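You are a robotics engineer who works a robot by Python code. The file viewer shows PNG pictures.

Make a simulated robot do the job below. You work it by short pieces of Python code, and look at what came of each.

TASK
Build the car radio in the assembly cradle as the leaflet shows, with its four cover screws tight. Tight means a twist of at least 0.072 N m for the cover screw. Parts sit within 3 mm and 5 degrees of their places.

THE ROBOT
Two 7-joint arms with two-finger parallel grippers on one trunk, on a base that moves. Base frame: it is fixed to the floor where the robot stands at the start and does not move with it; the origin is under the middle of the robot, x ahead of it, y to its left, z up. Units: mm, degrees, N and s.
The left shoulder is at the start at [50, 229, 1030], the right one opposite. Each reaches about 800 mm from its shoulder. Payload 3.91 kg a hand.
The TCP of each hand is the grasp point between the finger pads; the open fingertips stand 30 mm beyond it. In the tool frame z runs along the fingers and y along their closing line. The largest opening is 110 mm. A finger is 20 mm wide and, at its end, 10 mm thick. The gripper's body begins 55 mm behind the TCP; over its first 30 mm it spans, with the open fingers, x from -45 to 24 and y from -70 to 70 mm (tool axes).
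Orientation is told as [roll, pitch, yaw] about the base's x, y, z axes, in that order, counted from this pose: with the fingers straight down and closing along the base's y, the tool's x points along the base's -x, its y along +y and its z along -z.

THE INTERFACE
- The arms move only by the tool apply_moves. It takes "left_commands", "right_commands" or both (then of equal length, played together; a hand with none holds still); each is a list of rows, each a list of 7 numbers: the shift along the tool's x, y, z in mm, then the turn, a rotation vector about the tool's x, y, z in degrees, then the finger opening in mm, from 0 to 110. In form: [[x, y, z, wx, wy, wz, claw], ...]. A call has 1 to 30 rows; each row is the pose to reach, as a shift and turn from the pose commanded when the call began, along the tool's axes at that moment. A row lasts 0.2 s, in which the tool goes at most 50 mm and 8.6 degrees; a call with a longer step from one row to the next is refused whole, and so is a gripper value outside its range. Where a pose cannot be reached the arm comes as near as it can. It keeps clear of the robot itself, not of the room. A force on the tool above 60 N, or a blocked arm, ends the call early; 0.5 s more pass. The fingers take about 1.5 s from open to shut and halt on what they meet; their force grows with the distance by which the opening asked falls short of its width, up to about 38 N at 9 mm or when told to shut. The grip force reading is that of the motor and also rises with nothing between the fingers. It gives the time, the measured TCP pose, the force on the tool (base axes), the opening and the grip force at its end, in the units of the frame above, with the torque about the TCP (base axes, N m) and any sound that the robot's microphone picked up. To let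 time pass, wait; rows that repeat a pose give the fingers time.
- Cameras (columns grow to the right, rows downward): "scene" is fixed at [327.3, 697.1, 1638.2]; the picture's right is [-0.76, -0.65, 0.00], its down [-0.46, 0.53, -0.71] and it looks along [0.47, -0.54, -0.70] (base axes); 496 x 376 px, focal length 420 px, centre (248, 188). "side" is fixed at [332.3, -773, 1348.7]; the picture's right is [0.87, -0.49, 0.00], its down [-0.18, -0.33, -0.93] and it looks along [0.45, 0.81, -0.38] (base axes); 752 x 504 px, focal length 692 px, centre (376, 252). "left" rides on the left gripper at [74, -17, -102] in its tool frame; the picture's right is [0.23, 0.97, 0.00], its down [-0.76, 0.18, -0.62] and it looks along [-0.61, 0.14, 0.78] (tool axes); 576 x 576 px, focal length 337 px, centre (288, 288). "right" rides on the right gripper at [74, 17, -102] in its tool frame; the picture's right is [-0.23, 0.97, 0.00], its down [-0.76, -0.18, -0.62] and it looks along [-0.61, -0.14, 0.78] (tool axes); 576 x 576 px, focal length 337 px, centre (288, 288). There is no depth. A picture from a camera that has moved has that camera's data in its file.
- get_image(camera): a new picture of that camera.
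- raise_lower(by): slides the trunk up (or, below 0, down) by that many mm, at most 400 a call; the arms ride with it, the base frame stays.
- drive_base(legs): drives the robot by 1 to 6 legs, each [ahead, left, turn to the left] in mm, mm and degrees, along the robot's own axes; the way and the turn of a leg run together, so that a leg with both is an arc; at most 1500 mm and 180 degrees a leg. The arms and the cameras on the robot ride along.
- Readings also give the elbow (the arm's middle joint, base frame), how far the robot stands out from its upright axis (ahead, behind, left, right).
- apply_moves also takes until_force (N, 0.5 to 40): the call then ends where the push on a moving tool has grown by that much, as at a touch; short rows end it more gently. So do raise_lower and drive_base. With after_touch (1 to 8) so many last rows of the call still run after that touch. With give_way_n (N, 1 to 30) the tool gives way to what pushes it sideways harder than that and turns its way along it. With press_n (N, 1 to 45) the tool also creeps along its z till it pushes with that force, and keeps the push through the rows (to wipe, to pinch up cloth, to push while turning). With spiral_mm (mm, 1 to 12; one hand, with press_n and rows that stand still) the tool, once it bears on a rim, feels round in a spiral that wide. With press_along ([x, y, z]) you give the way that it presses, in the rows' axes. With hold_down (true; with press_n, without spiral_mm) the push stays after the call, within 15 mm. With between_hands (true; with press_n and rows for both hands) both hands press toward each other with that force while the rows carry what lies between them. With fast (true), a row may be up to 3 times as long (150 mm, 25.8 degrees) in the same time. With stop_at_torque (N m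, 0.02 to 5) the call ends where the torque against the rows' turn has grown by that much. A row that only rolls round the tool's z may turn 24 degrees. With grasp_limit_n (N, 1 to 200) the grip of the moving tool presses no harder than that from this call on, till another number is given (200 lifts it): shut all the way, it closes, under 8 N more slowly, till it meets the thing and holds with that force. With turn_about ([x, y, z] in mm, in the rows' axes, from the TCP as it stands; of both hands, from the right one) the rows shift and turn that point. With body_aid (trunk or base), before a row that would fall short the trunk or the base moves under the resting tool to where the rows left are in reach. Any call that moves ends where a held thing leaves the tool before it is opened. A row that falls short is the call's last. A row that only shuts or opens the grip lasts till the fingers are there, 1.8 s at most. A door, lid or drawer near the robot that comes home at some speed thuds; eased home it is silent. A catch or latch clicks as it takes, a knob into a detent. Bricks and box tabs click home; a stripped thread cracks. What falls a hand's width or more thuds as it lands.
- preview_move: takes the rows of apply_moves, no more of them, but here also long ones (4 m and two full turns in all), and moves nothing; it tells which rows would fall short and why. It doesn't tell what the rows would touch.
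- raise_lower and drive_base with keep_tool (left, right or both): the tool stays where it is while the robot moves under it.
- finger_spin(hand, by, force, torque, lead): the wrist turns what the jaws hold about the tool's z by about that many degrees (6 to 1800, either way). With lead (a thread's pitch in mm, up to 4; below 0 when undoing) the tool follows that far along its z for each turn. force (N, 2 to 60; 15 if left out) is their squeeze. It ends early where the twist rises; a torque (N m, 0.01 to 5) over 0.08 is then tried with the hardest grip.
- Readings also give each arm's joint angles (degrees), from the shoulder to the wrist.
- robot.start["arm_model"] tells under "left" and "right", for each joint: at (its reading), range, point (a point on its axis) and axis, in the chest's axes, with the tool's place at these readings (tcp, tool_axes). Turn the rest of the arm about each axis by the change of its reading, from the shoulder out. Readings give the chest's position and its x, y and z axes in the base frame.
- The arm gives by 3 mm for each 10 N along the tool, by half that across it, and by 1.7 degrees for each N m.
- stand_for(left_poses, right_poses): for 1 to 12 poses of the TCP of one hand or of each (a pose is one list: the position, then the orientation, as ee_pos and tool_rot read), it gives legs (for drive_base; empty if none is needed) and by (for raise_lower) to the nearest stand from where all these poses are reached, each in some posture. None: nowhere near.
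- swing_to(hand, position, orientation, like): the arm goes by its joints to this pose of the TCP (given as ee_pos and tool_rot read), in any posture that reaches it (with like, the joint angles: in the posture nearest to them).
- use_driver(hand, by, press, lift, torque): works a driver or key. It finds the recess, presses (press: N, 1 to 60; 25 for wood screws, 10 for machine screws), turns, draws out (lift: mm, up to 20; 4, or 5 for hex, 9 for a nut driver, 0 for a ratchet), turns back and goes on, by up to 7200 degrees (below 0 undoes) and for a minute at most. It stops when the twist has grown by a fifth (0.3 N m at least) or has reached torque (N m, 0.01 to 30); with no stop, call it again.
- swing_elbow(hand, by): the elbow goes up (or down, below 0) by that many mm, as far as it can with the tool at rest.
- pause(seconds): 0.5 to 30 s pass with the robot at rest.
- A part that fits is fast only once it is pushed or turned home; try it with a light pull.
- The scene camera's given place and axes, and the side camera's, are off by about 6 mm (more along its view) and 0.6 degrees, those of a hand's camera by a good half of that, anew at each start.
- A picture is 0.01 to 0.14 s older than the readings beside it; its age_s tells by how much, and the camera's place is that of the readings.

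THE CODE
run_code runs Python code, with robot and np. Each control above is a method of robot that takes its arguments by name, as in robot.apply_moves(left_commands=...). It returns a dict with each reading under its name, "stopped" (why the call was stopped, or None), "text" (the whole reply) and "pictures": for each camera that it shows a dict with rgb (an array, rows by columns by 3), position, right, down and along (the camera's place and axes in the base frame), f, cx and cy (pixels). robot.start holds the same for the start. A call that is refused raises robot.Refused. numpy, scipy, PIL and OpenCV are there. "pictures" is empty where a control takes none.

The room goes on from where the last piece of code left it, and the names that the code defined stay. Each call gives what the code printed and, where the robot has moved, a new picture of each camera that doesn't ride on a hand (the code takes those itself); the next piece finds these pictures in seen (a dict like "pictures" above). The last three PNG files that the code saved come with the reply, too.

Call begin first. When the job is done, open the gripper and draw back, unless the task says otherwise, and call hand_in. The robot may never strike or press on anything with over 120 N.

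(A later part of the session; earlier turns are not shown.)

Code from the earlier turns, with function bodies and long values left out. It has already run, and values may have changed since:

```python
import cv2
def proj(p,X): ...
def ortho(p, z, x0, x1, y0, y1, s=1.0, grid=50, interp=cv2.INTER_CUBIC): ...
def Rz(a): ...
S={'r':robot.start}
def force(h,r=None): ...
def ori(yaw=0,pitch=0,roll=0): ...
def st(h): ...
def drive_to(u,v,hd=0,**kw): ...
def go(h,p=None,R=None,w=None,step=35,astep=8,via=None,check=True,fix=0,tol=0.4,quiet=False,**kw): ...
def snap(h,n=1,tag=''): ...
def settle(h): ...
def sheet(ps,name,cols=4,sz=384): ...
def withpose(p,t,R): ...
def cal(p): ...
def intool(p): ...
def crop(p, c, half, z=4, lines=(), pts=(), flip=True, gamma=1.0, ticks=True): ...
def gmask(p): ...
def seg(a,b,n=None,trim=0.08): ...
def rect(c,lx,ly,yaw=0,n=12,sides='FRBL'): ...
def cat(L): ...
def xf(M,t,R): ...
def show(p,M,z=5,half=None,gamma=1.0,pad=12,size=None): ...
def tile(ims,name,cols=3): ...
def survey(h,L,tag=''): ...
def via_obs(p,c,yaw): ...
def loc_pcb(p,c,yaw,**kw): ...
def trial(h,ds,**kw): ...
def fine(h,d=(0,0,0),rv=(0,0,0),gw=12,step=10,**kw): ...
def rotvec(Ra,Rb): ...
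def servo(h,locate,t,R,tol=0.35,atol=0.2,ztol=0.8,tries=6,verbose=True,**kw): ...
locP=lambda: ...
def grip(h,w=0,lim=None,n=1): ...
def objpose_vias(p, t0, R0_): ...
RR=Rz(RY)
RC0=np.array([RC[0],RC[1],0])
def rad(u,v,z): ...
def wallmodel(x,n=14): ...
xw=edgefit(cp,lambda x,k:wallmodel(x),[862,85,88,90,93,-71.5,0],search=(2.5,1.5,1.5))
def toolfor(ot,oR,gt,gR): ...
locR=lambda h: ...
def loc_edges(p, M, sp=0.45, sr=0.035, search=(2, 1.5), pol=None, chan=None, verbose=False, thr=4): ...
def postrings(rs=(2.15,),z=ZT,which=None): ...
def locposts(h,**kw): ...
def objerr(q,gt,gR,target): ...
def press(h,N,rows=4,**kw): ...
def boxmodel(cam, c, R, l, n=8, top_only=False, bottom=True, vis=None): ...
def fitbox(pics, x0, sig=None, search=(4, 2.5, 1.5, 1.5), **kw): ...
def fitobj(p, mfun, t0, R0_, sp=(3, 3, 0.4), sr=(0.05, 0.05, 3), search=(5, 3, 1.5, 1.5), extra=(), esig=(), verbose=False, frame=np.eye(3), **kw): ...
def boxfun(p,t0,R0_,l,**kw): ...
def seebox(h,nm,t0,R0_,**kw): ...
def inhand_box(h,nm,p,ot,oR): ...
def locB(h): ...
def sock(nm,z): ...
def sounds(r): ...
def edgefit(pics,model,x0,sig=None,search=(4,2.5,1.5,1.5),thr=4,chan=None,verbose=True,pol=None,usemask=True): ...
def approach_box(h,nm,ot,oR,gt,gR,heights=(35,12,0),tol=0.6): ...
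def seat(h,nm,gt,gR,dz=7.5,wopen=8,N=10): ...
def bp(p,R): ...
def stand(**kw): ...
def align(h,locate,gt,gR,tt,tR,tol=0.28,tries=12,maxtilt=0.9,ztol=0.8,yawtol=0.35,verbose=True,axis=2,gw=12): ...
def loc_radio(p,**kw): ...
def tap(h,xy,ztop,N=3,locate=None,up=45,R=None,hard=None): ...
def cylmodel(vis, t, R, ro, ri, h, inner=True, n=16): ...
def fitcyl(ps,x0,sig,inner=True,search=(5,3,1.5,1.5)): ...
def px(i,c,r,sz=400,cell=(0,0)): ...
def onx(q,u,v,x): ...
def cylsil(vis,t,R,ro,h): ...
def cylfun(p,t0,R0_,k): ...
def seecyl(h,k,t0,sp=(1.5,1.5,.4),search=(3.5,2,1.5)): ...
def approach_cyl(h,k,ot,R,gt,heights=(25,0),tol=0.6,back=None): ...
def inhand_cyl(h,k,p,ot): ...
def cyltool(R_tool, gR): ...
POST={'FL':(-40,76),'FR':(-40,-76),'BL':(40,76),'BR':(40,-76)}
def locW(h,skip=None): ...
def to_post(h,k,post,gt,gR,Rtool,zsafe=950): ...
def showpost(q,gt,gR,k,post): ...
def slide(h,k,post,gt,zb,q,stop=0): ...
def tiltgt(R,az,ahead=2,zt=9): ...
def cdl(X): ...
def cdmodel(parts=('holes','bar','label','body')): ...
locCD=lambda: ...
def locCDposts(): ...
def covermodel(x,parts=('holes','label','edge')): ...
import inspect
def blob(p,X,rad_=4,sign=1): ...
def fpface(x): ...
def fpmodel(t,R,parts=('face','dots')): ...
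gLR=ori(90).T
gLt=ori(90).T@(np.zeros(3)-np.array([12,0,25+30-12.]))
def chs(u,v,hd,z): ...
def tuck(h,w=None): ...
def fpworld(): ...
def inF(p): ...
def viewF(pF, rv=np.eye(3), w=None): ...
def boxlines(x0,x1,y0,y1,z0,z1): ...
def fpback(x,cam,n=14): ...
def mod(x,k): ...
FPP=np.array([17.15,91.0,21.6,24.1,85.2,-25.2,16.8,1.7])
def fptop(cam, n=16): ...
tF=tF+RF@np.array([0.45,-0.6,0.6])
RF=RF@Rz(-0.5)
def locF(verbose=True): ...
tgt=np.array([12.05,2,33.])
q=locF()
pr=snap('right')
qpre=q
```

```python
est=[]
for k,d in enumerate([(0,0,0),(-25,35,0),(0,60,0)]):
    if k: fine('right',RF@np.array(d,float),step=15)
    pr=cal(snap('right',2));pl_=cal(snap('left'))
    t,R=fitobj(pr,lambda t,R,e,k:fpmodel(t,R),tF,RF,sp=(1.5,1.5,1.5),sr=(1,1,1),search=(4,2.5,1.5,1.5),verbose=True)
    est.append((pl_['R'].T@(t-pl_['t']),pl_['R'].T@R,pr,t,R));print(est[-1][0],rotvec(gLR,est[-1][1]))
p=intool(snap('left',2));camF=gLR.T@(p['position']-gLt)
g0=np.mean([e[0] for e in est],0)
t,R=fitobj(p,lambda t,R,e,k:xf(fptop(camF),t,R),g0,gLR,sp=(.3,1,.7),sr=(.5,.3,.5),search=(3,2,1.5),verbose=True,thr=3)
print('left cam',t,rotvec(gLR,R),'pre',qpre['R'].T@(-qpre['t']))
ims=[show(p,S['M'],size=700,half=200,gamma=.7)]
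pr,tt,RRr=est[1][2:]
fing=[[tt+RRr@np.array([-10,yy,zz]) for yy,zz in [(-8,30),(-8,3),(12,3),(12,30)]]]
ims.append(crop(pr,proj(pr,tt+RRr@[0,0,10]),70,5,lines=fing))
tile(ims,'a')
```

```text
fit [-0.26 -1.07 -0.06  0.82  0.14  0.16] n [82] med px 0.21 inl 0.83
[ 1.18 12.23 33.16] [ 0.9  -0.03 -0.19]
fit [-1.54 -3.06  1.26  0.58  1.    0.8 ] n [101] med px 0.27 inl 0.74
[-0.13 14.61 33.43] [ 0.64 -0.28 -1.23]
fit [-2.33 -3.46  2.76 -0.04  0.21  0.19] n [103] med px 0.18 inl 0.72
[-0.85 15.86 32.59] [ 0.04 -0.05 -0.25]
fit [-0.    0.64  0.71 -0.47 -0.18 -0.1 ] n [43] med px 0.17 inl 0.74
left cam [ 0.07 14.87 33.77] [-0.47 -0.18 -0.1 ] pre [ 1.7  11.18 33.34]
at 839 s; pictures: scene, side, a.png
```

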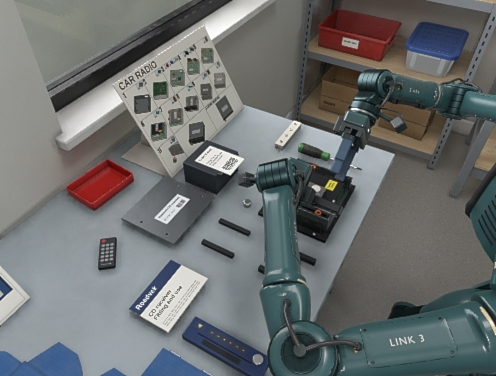

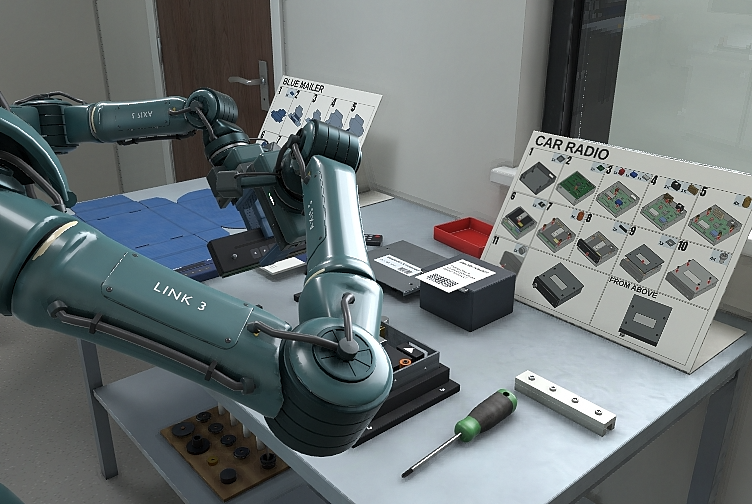

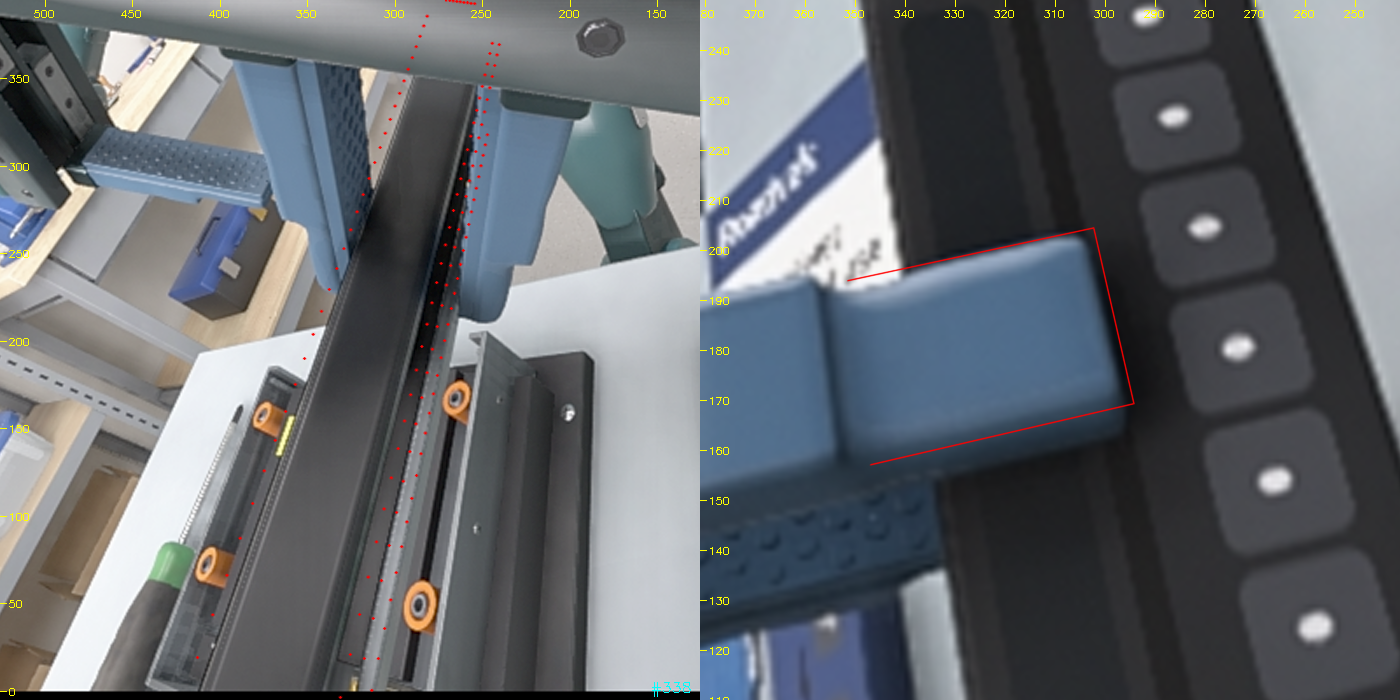

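```python
fine('right',-RF[:,0]*60,step=20)
go('right',[640,-330,1050],ori(-10),w=100)
gLt=np.array([1.8,12.0,33.3]);gLR0=ori(90).T
def inhandF():
    p=intool(snap('left',2));camF=gLR0.T@(p['position']-gLt)
    t,R=fitobj(p,lambda t,R,e,k:xf(fptop(camF),t,R),gLt,gLR0,sp=(.05,.4,.5),sr=(.4,.3,.4),search=(2,1.5),verbose=True,thr=3)
    print(t,rotvec(gLR0,R));return p,t,R
go('left',[620,40,1000],ori(90));settle('left')
p,t,R=inhandF()
tile([show(p,S['M'],size=1000,half=200,gamma=.7)],'a')
```

```text
right p [ 641.8  -328.64 1048.5 ] rpy [-0.2 -0.1 -9.9] F [ 0.14 -0.84 -0.1 ] T [-0.01 -0.01  0.03] w 100.2 gf 0.1 q [77.1, 59.7, -63.0, 104.0, -92.7, 107.0, -128.3] stop None
left p [ 621.69   39.09 1001.4 ] rpy [-0.   0.3 89.9] F [-0.65 -0.18 -0.4 ] T [ 0.03  0.04 -0.02] w 23.7 gf 22.0 q [86.1, 25.7, -83.7, 103.3, -92.3, 95.0, -12.3] stop None
fit [-0.   -0.05 -1.67 -0.18  0.25 -0.09] n [62] med px 0.26 inl 0.73
[ 1.8  11.95 31.63] [-0.18  0.25 -0.09]
at 846 s; pictures: scene, side, a.png
```

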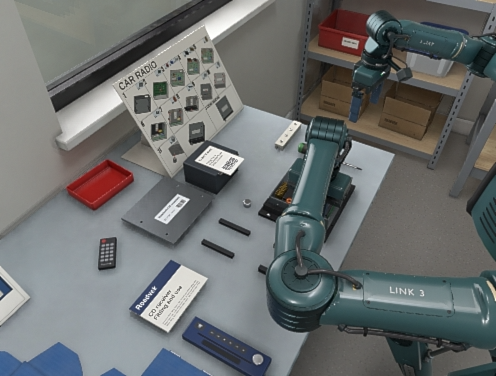

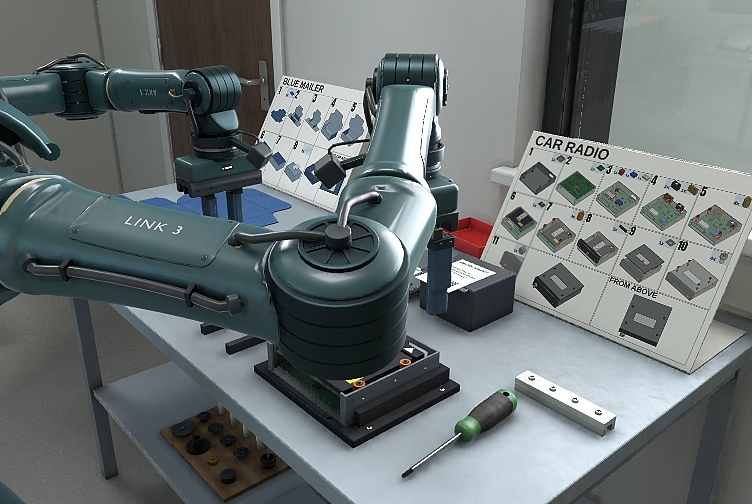

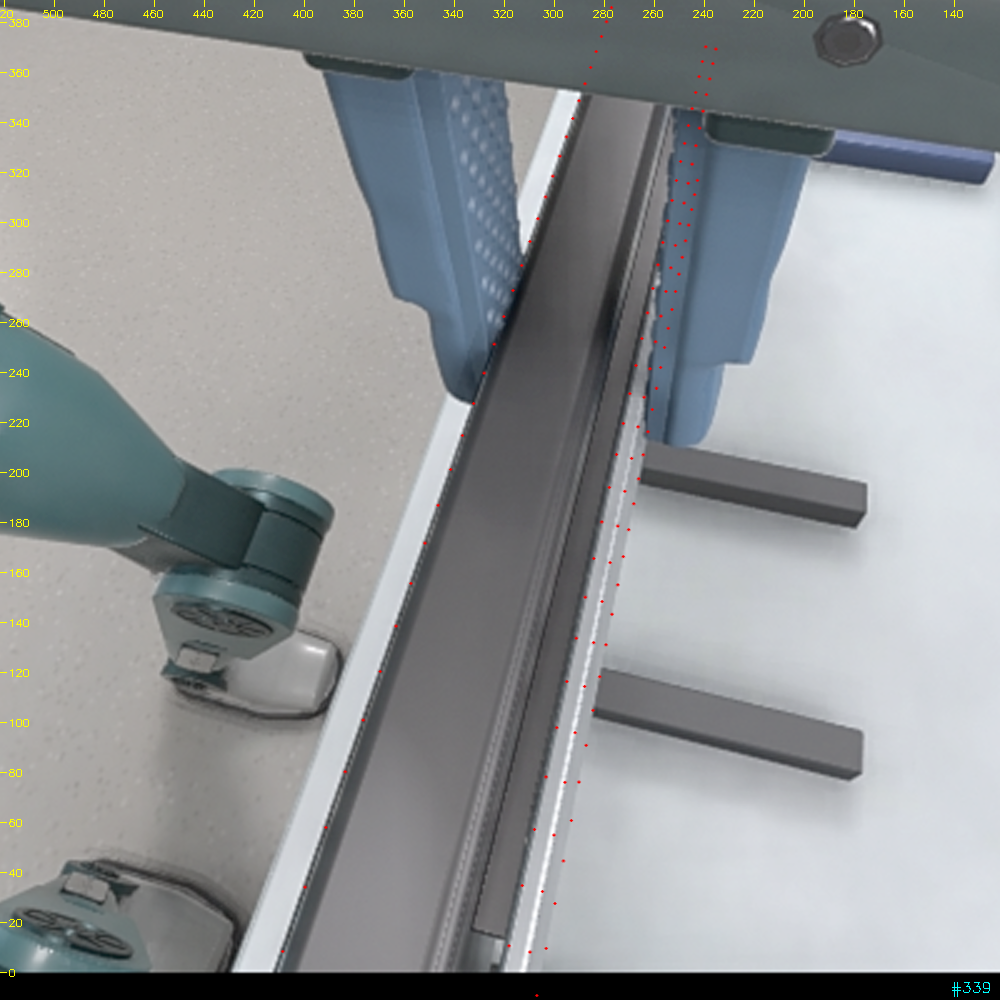

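```python
gLt=np.array([1.8,12.05,33.0]);gLR=gLR0.copy()
drive_to(200,-150,0)
t,R=toolfor(rad(-90.3,0,859.3+25+25),RR,gLt,gLR);print(t)
go('left',t,R,via=[([t[0],t[1],990],R)]);settle('left')
q=loc_radio(cal(snap('left')),verbose=True);print(q['t'])
tile([show(q,cat([postrings(),wallmodel(xw)]),size=1000,half=230)],'a')
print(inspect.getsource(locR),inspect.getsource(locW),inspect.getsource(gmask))
```

```text
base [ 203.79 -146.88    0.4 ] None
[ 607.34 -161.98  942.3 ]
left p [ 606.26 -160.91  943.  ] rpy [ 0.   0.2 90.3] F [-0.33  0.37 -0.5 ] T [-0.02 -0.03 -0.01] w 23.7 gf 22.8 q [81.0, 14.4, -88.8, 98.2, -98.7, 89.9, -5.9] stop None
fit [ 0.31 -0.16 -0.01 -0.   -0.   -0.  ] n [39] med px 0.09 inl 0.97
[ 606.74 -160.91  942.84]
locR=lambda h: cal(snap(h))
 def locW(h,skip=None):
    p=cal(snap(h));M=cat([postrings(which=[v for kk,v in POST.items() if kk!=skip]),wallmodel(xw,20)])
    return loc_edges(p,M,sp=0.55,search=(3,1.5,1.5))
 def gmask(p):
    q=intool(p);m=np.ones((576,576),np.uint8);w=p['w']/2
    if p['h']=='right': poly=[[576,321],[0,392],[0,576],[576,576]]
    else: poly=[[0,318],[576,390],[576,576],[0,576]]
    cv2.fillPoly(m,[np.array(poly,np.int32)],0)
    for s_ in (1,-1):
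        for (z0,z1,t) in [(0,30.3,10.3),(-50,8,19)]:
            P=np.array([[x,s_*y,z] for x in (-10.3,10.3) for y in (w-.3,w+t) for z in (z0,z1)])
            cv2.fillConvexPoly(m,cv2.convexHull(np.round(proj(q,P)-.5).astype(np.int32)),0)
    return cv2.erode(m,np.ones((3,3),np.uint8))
at 850 s; pictures: scene, side, a.png
```

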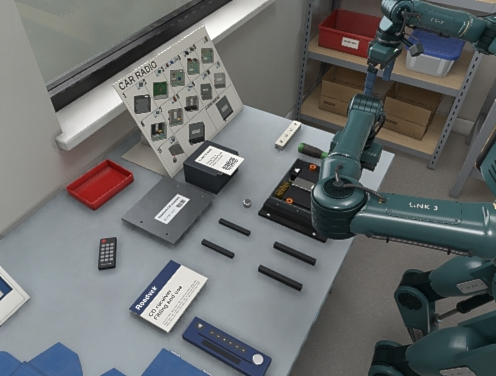

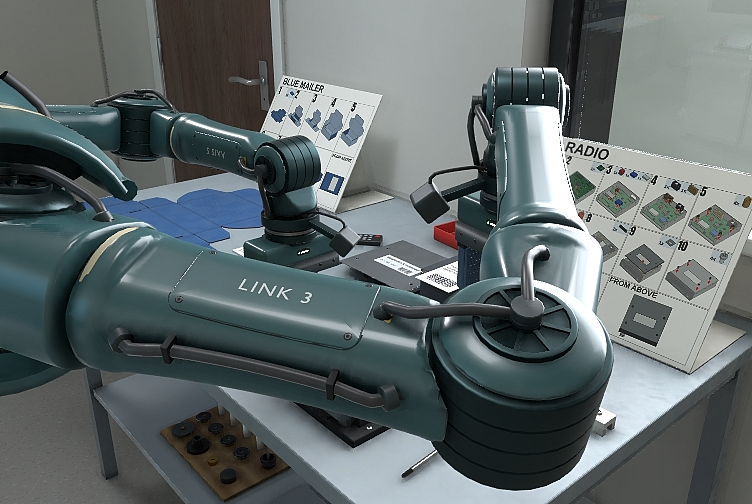

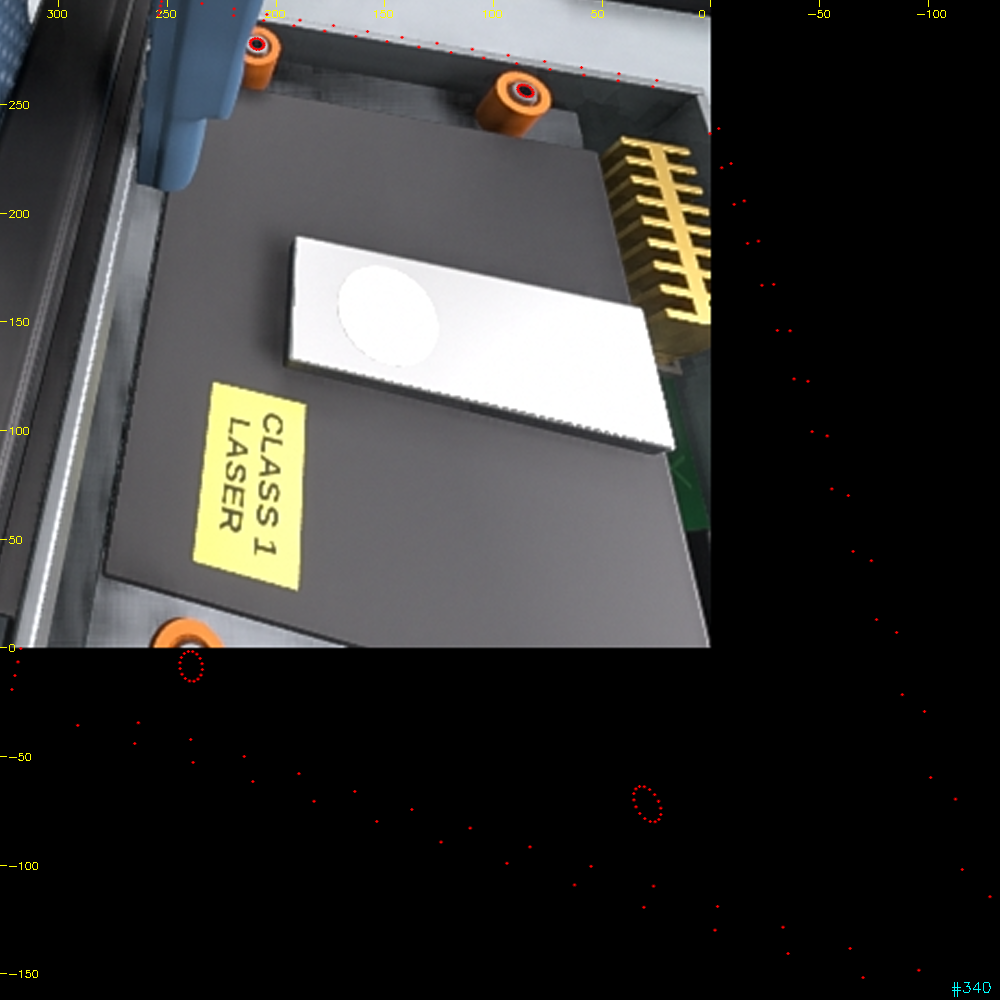

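```python
Q=[loc_radio(cal(i)) for i in (310,311)]
def radp(q): return withpose(q,RR.T@(q['t']-RC0),RR.T@q['R'])
QR=[radp(q) for q in Q];print(RC0)
ims=[ortho(QR[0],849,-100,100,-100,100,3.8,10),ortho(QR[1],849,-100,100,-100,100,3.8,10)]
tile(ims,'a')
ims=[ortho(QR[k],859.3,-82,-52,s*84-15,s*84+15,12,5) for k in (0,1) for s in (1,-1)]
tile(ims,'b',4)
```

```text
[ 685.6 -163.6    0. ]
at 850 s; pictures: a.png, b.png
```

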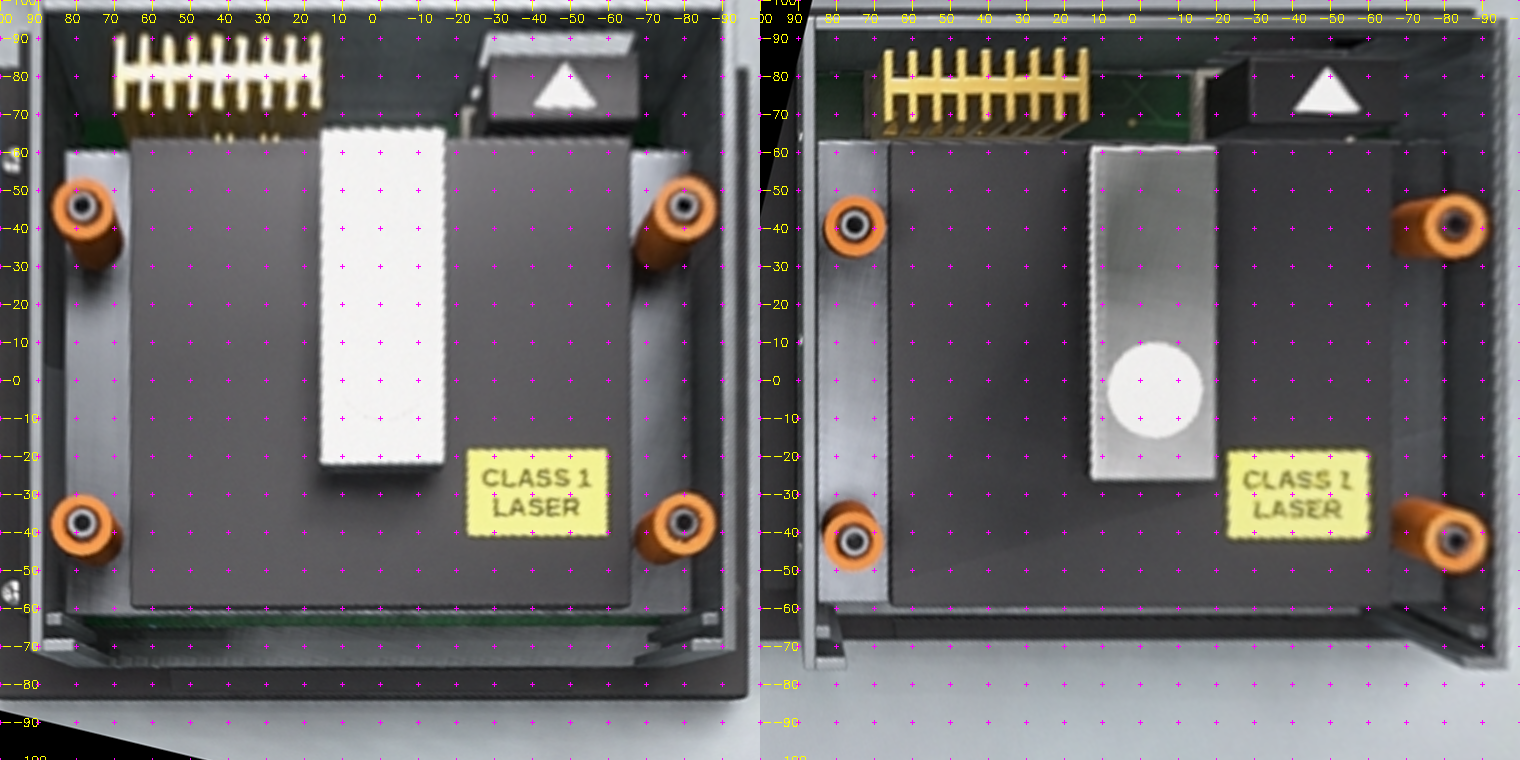

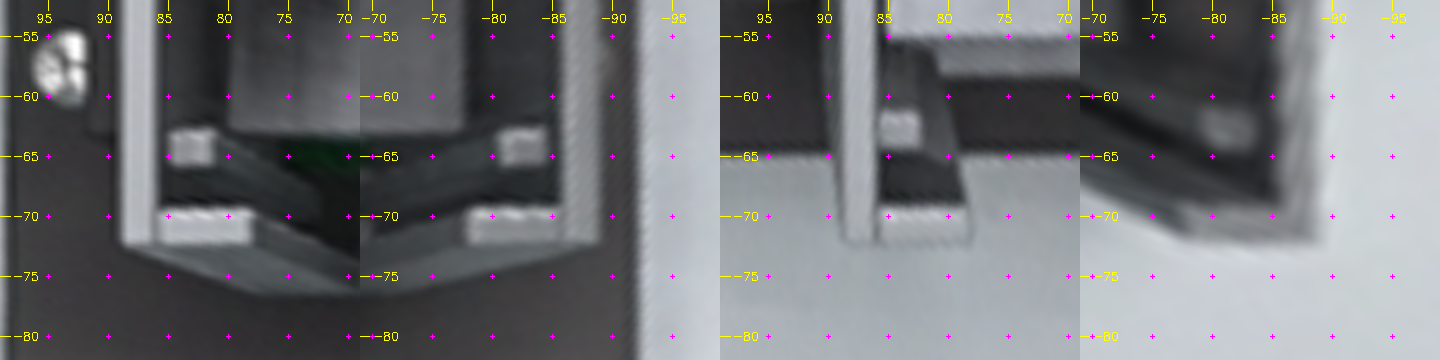

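```python
def cdmarks(x,n=10):
    return cat([rect([x[0],x[1],x[2]],x[3],x[4],x[5],n),rect([x[6],x[7],x[8]],x[9],x[10],x[5],n),seg([x[11],60,x[2]],[x[11],-60,x[2]],n)])
xcd=edgefit(QR,lambda x,k:cdmarks(x),[-29.8,-41.2,849,23,37,0,19,0,856.5,85,32,-59],sig=[3,3,2,3,3,1,3,3,3,3,3,3],search=(3,2,1.5))
MM=cat([postrings(which=[POST['FL'],POST['BL'],POST['BR'],POST['FR']]),wallmodel(xw,20),xf(cdmarks(xcd),RC0,RR)])
def locM(h='left',verbose=False):
    return loc_edges(cal(snap(h)),MM,sp=0.55,search=(2.5,1.5,1.5),verbose=verbose)
q,e,rv=align('left',locM,gLt,gLR,rad(-90.15,0,859.3+25+4),RR,tol=0.3,maxtilt=0.5)
tile([show(q,MM,size=1000,half=230)],'a')
```

```text
fit [-29.93 -41.07 850.21  22.59  36.62   0.07  17.78   0.01 857.7   84.88  31.52 -60.91] n [90, 90] med px 0.11 inl 0.99
 align 2 e [0.15 0.19 0.58] rv [ 0.21 -0.02 -0.15] res 0.26 125 OK
at 852 s; pictures: scene, side, a.png
```

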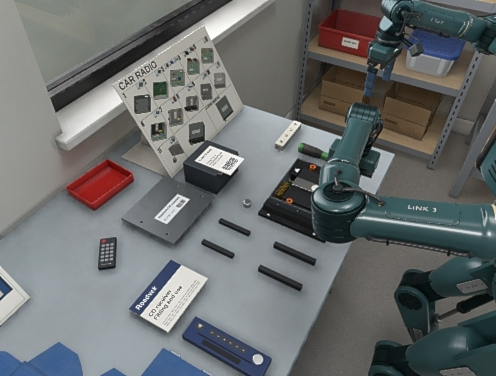

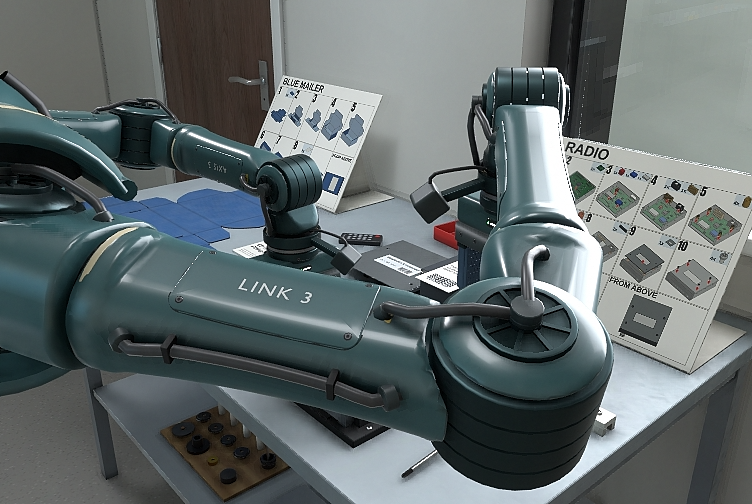

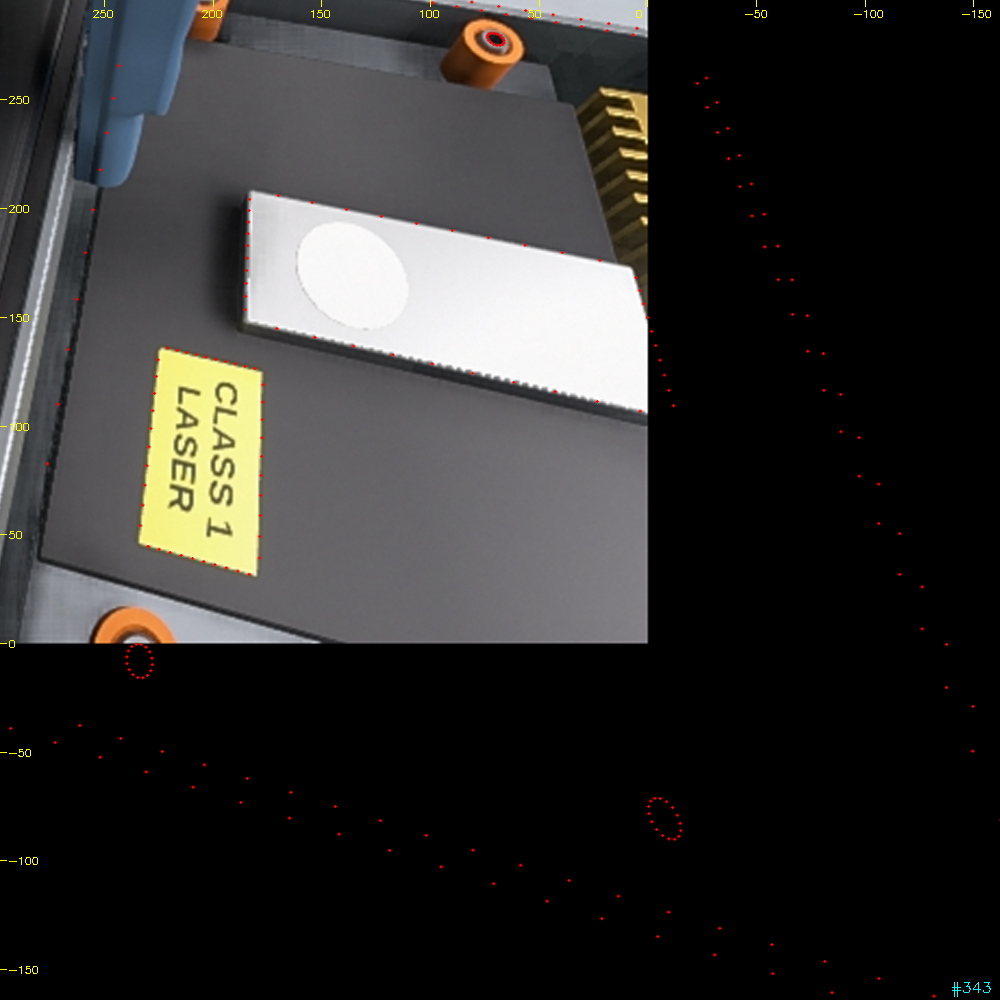

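```python
def fpnow():
    q=locM();t=q['t']+q['R']@gLt;print('faceplate',RR.T@(t-RC0),rotvec(RR,q['R']@gLR),'F',force('left'));return q,t
r=fine('left',(0,0,-12),step=1.5,until_force=3,gw=4);sounds(r);st('left');q,t=fpnow()
```

```text
[]
left p [ 607.2  -162.32  909.4 ] rpy [ 0.   0.2 90.3] F [ 0.88  0.84 -0.5 ] T [0.01 0.01 0.02] w 23.7 gf 22.5 q [78.0, 14.0, -91.3, 96.6, -102.0, 86.9, -6.7] stop None
faceplate [-90.05   0.13 876.22] [-0.28  0.04  0.18] F [ 0.88  0.84 -0.5 ]
at 854 s; pictures: scene, side
```

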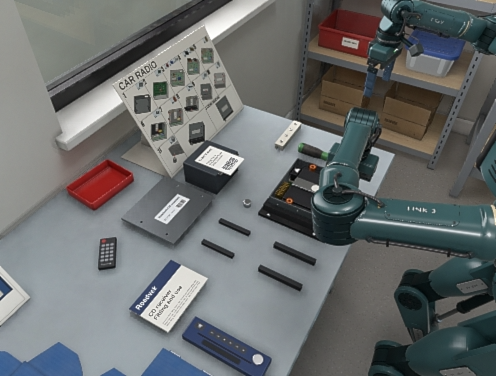

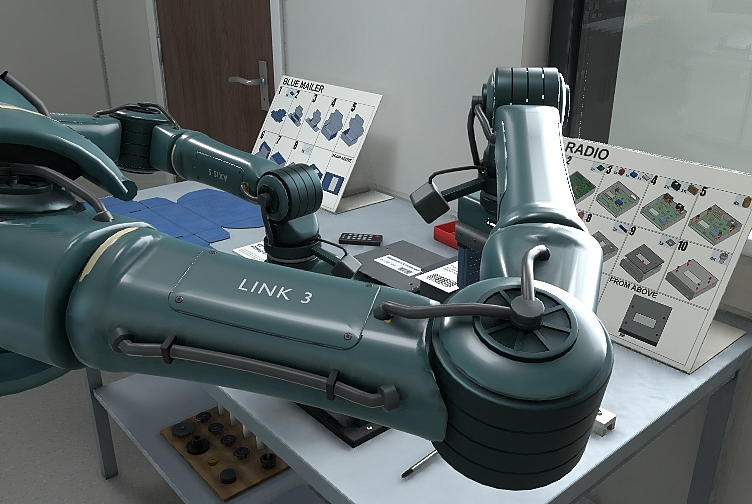

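```python
r=fine('left',(0,0,-14),step=2,until_force=4,gw=3);sounds(r);q,t=fpnow()
if not r['stopped']:
    r=fine('left',(0,0,849.8-t[2]),step=2,until_force=4,gw=3);sounds(r);q,t=fpnow()
st('left')
tile([show(q,MM,size=800,half=230)],'a')
```

```text
[]
faceplate [-90.14  -0.04 862.07] [-0.27  0.08  0.21] F [ 0.35  0.23 -1.4 ]
[]
faceplate [-90.07  -0.35 850.67] [-0.23  0.11  0.17] F [-0.16 -0.27  0.1 ]
left p [ 608.37 -162.05  883.2 ] rpy [ 0.1  0.2 90.3] F [-0.16 -0.27  0.1 ] T [ 0.    0.   -0.02] w 23.7 gf 22.7 q [75.7, 13.6, -93.2, 95.0, -104.4, 84.5, -7.3] stop None
at 858 s; pictures: scene, side, a.png
```

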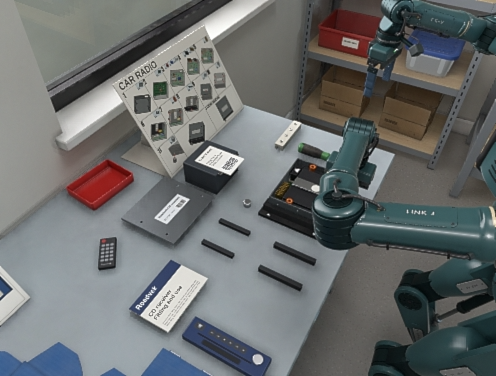

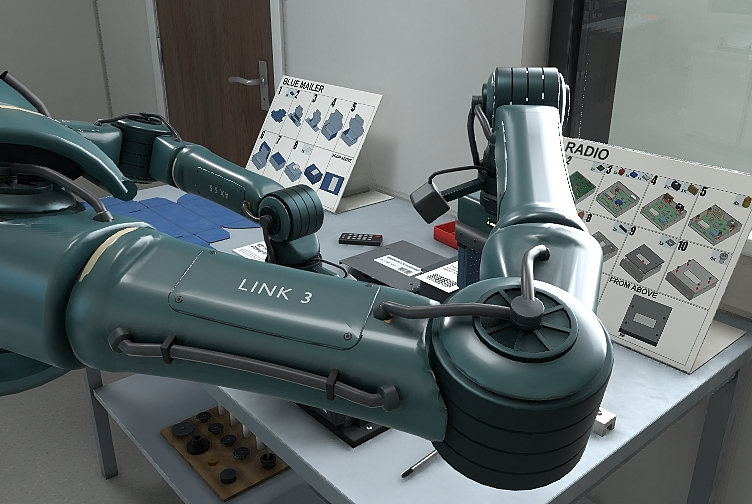

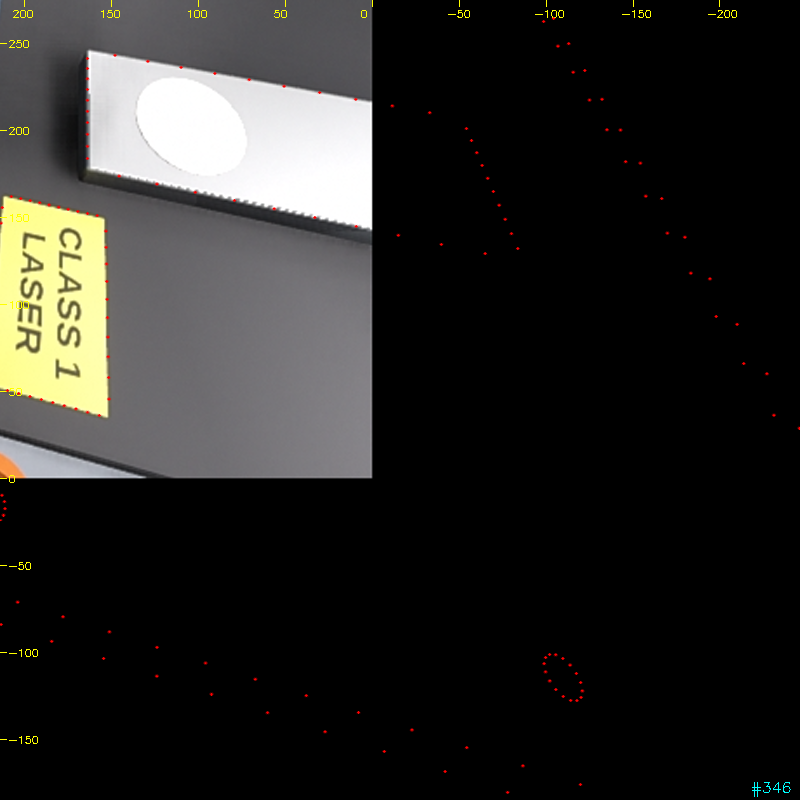

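```python
r=fine('left',(0,0,-1.2),step=1,until_force=3,gw=3)
r=grip('left',36);sounds(r)
r=fine('left',(0,0,45),step=9);sounds(r)
def fpseat(q,t0=None,verbose=True):
    t0=rad(-90.15,0,838.9) if t0 is None else t0
    camF=RR.T@(q['position']-t0)
    t,R=fitobj(q,lambda t,R,e,k:xf(fptop(camF),t,R),t0,RR,sp=(.5,.5,3),sr=(.5,.3,.3),search=(4,2,1.5),verbose=verbose,thr=3)
    print(RR.T@(t-RC0),rotvec(RR,R));return t,R
q=locM(verbose=True);fpseat(q)
tile([show(q,S['M'],size=900,half=220,gamma=.7)],'a')
```

```text
left p [ 608.26 -161.1   881.1 ] rpy [ 0.1  0.2 90.3] F [ 1.02 -0.51  0.2 ] T [0.02 0.05 0.  ] w 35.8 gf 0.0 q [75.5, 13.6, -93.3, 94.8, -104.5, 84.4, -7.3] stop None
[]
[]
fit [-0.84  0.66  0.14 -0.02  0.01  0.  ] n [131] med px 0.22 inl 0.81
fit [-0.3  -1.23  6.73 -1.67  0.44  0.14] n [134] med px 0.33 inl 0.69
[-90.45  -1.23 845.63] [-1.67  0.44  0.14]
at 861 s; pictures: scene, side, a.png
```

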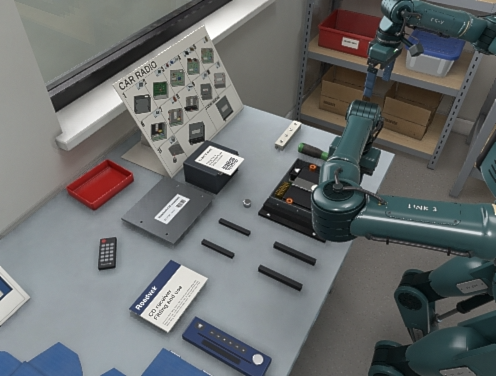

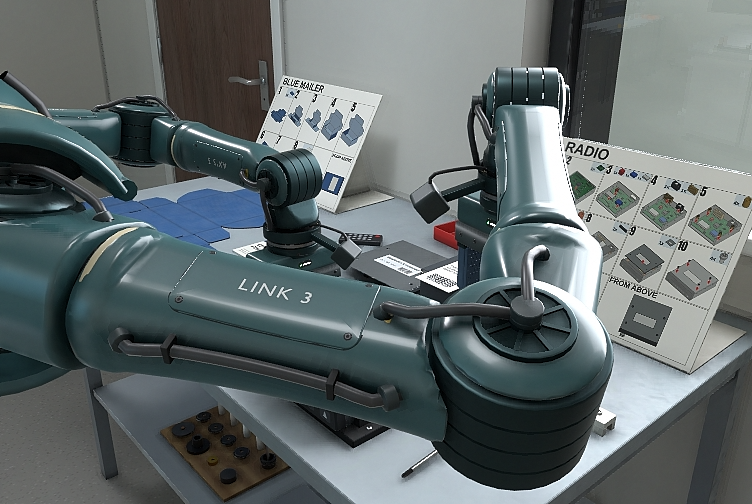

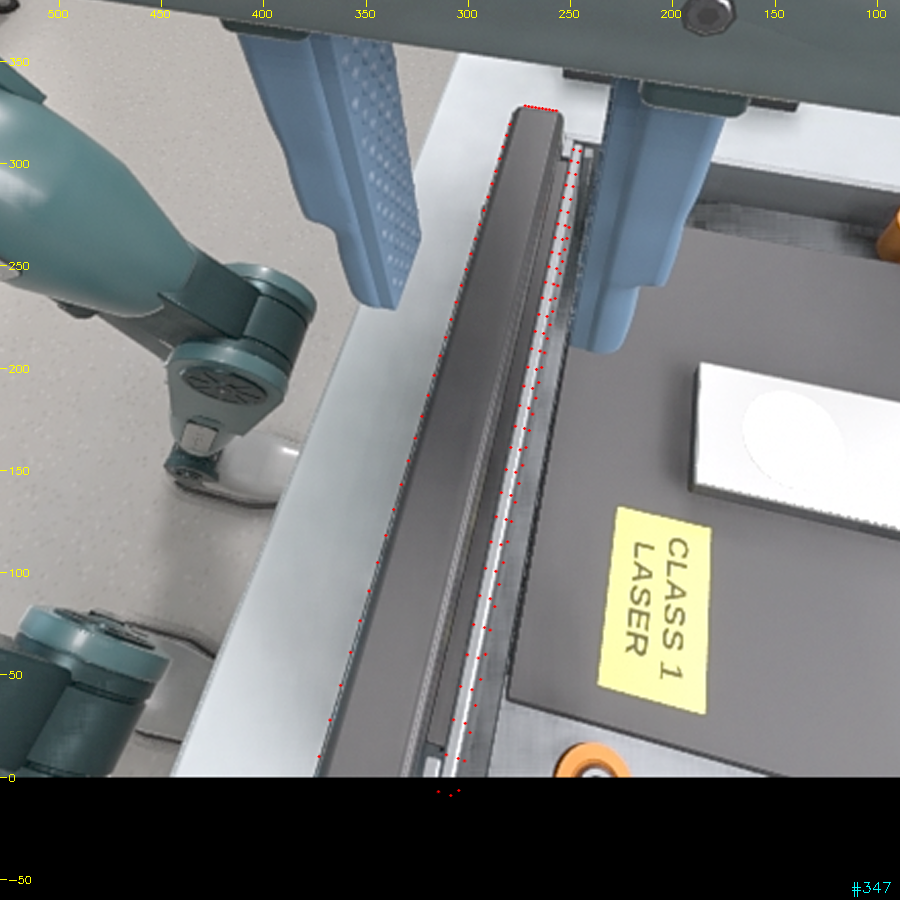

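```python
grip('left',0,20)
q=locM();fine('left',rad(-90.15+14,0,863.9+30+12)-q['t']);q=locM();print(RR.T@(q['t']-RC0))
r=fine('left',(0,0,-15),step=0.6,until_force=4);sounds(r);st('left');q=locM();print('tip z',q['t'][2]-30)
```

```text
left p [ 608.02 -161.77  925.9 ] rpy [ 0.   0.2 90.3] F [ 0.57  0.8  -0.4 ] T [ 0.02 -0.04 -0.02] w 0.1 gf 0.1 q [79.5, 14.1, -90.0, 97.3, -100.4, 88.5, -6.3] stop None
[-76.58   0.13 906.13]
STOP stopped in row 19 (left hand): the force on the tool changed by as much as was asked; the commanded pose now lies on the row's line, as far along as the tool got
["stopped in row 19 (left hand): the force on the tool changed by as much as was asked; the commanded pose now lies on the row's line, as far along as the tool got"]
left p [ 608.65 -163.22  895.9 ] rpy [ 0.   0.2 90.3] F [-0.06  0.73 -0.3 ] T [ 0.03  0.01 -0.02] w 0.1 gf 0.1 q [76.9, 13.4, -92.2, 95.3, -103.1, 85.8, -7.1] stop stopped in row 19 (left hand): the force on the tool changed by as much as was asked; the commanded pose now lies on the row's line, as far along as the tool got
tip z 867.0942575555491
at 868 s; pictures: scene, side
```

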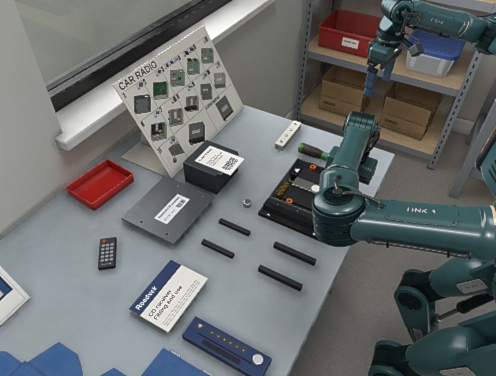

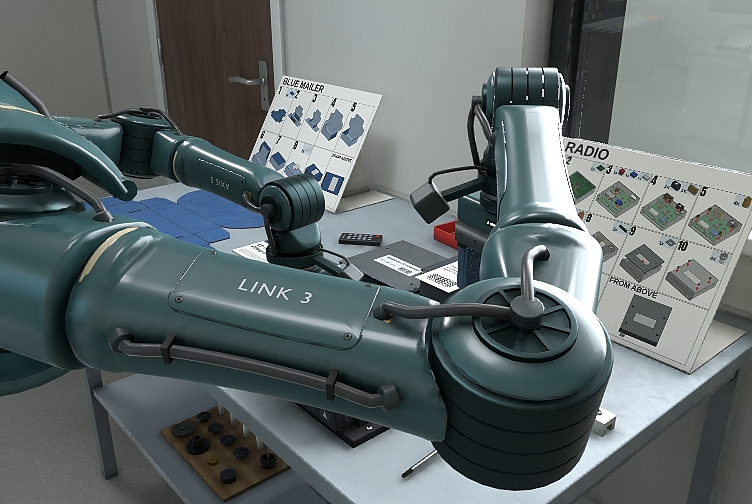

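```python
r=press('left',8,5);q=locM();print('tip z',q['t'][2]-30,q['res'])
```

```text
left p [ 608.63 -163.32  895.9 ] rpy [-0.1  0.3 90.3] F [-1.43  1.    6.5 ] T [0.08 0.04 0.03] w 0.1 gf 0.0 q [76.9, 13.4, -92.2, 95.2, -103.2, 85.8, -7.1] stop None
[]
tip z 867.1325470234074 0.25867651039123685
at 869 s; pictures: scene, side
```

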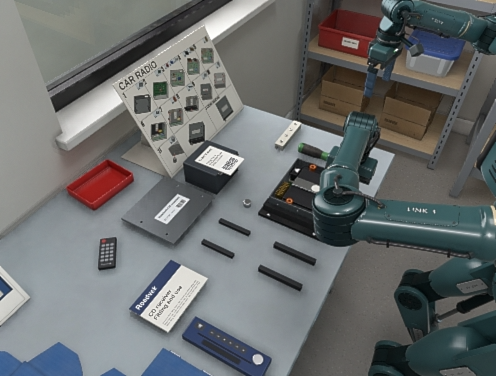

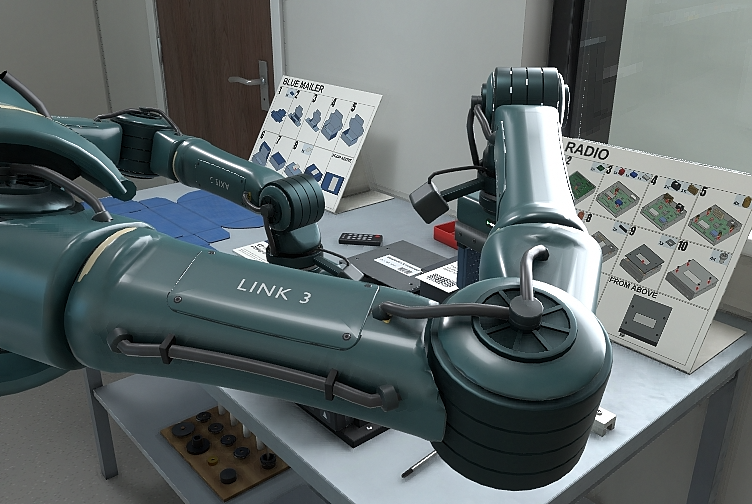

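```python
r=fine('left',(0,0,60),step=10);sounds(r)
grip('left',100)
go('left',[610,-150,990],None)
ps=survey('left',[(rad(-70,60,860),180,0,0,230),(rad(-70,-70,860),180,0,0,230),(rad(-70,-70,860),90,0,0,230),(rad(-80,-60,850),0,0,0,230),(rad(-80,60,850),0,0,0,230)])
sheet(ps,'a',3,500)
```

```text
[]
left p [ 609.86 -163.26  952.9 ] rpy [-0.   0.4 90.3] F [ 0.74 -0.86 -0.5 ] T [-0.04  0.02  0.  ] w 99.5 gf 0.0 q [81.9, 13.9, -87.9, 97.7, -97.7, 90.9, -6.1] stop None
left p [ 608.72 -151.2   991.7 ] rpy [-0.   0.4 90.3] F [-0.22  0.45  0.4 ] T [ 0.04  0.03 -0.01] w 99.5 gf 0.0 q [85.3, 16.0, -84.8, 99.9, -93.8, 94.3, -6.1] stop None
352 [ 621.57 -102.17  970.7 ] [80.9, 24.1, -83.2, 102.9, -97.4, 94.7, 78.1]
353 [ 622.85 -235.46  972.  ] [82.3, -0.1, -84.4, 82.4, -98.4, 94.6, 81.9]
354 [ 616.88 -237.21  973.2 ] [85.0, -0.1, -87.7, 83.5, -95.5, 91.8, -6.7]
355 [ 599.94 -224.61  961.1 ] [85.7, 2.9, -90.8, 89.4, -94.2, 88.9, -93.1]
356 [ 595.52 -102.84  961.6 ] [85.9, 25.1, -90.9, 108.1, -94.2, 88.8, -97.1]
at 886 s; pictures: scene, side, a.png
```

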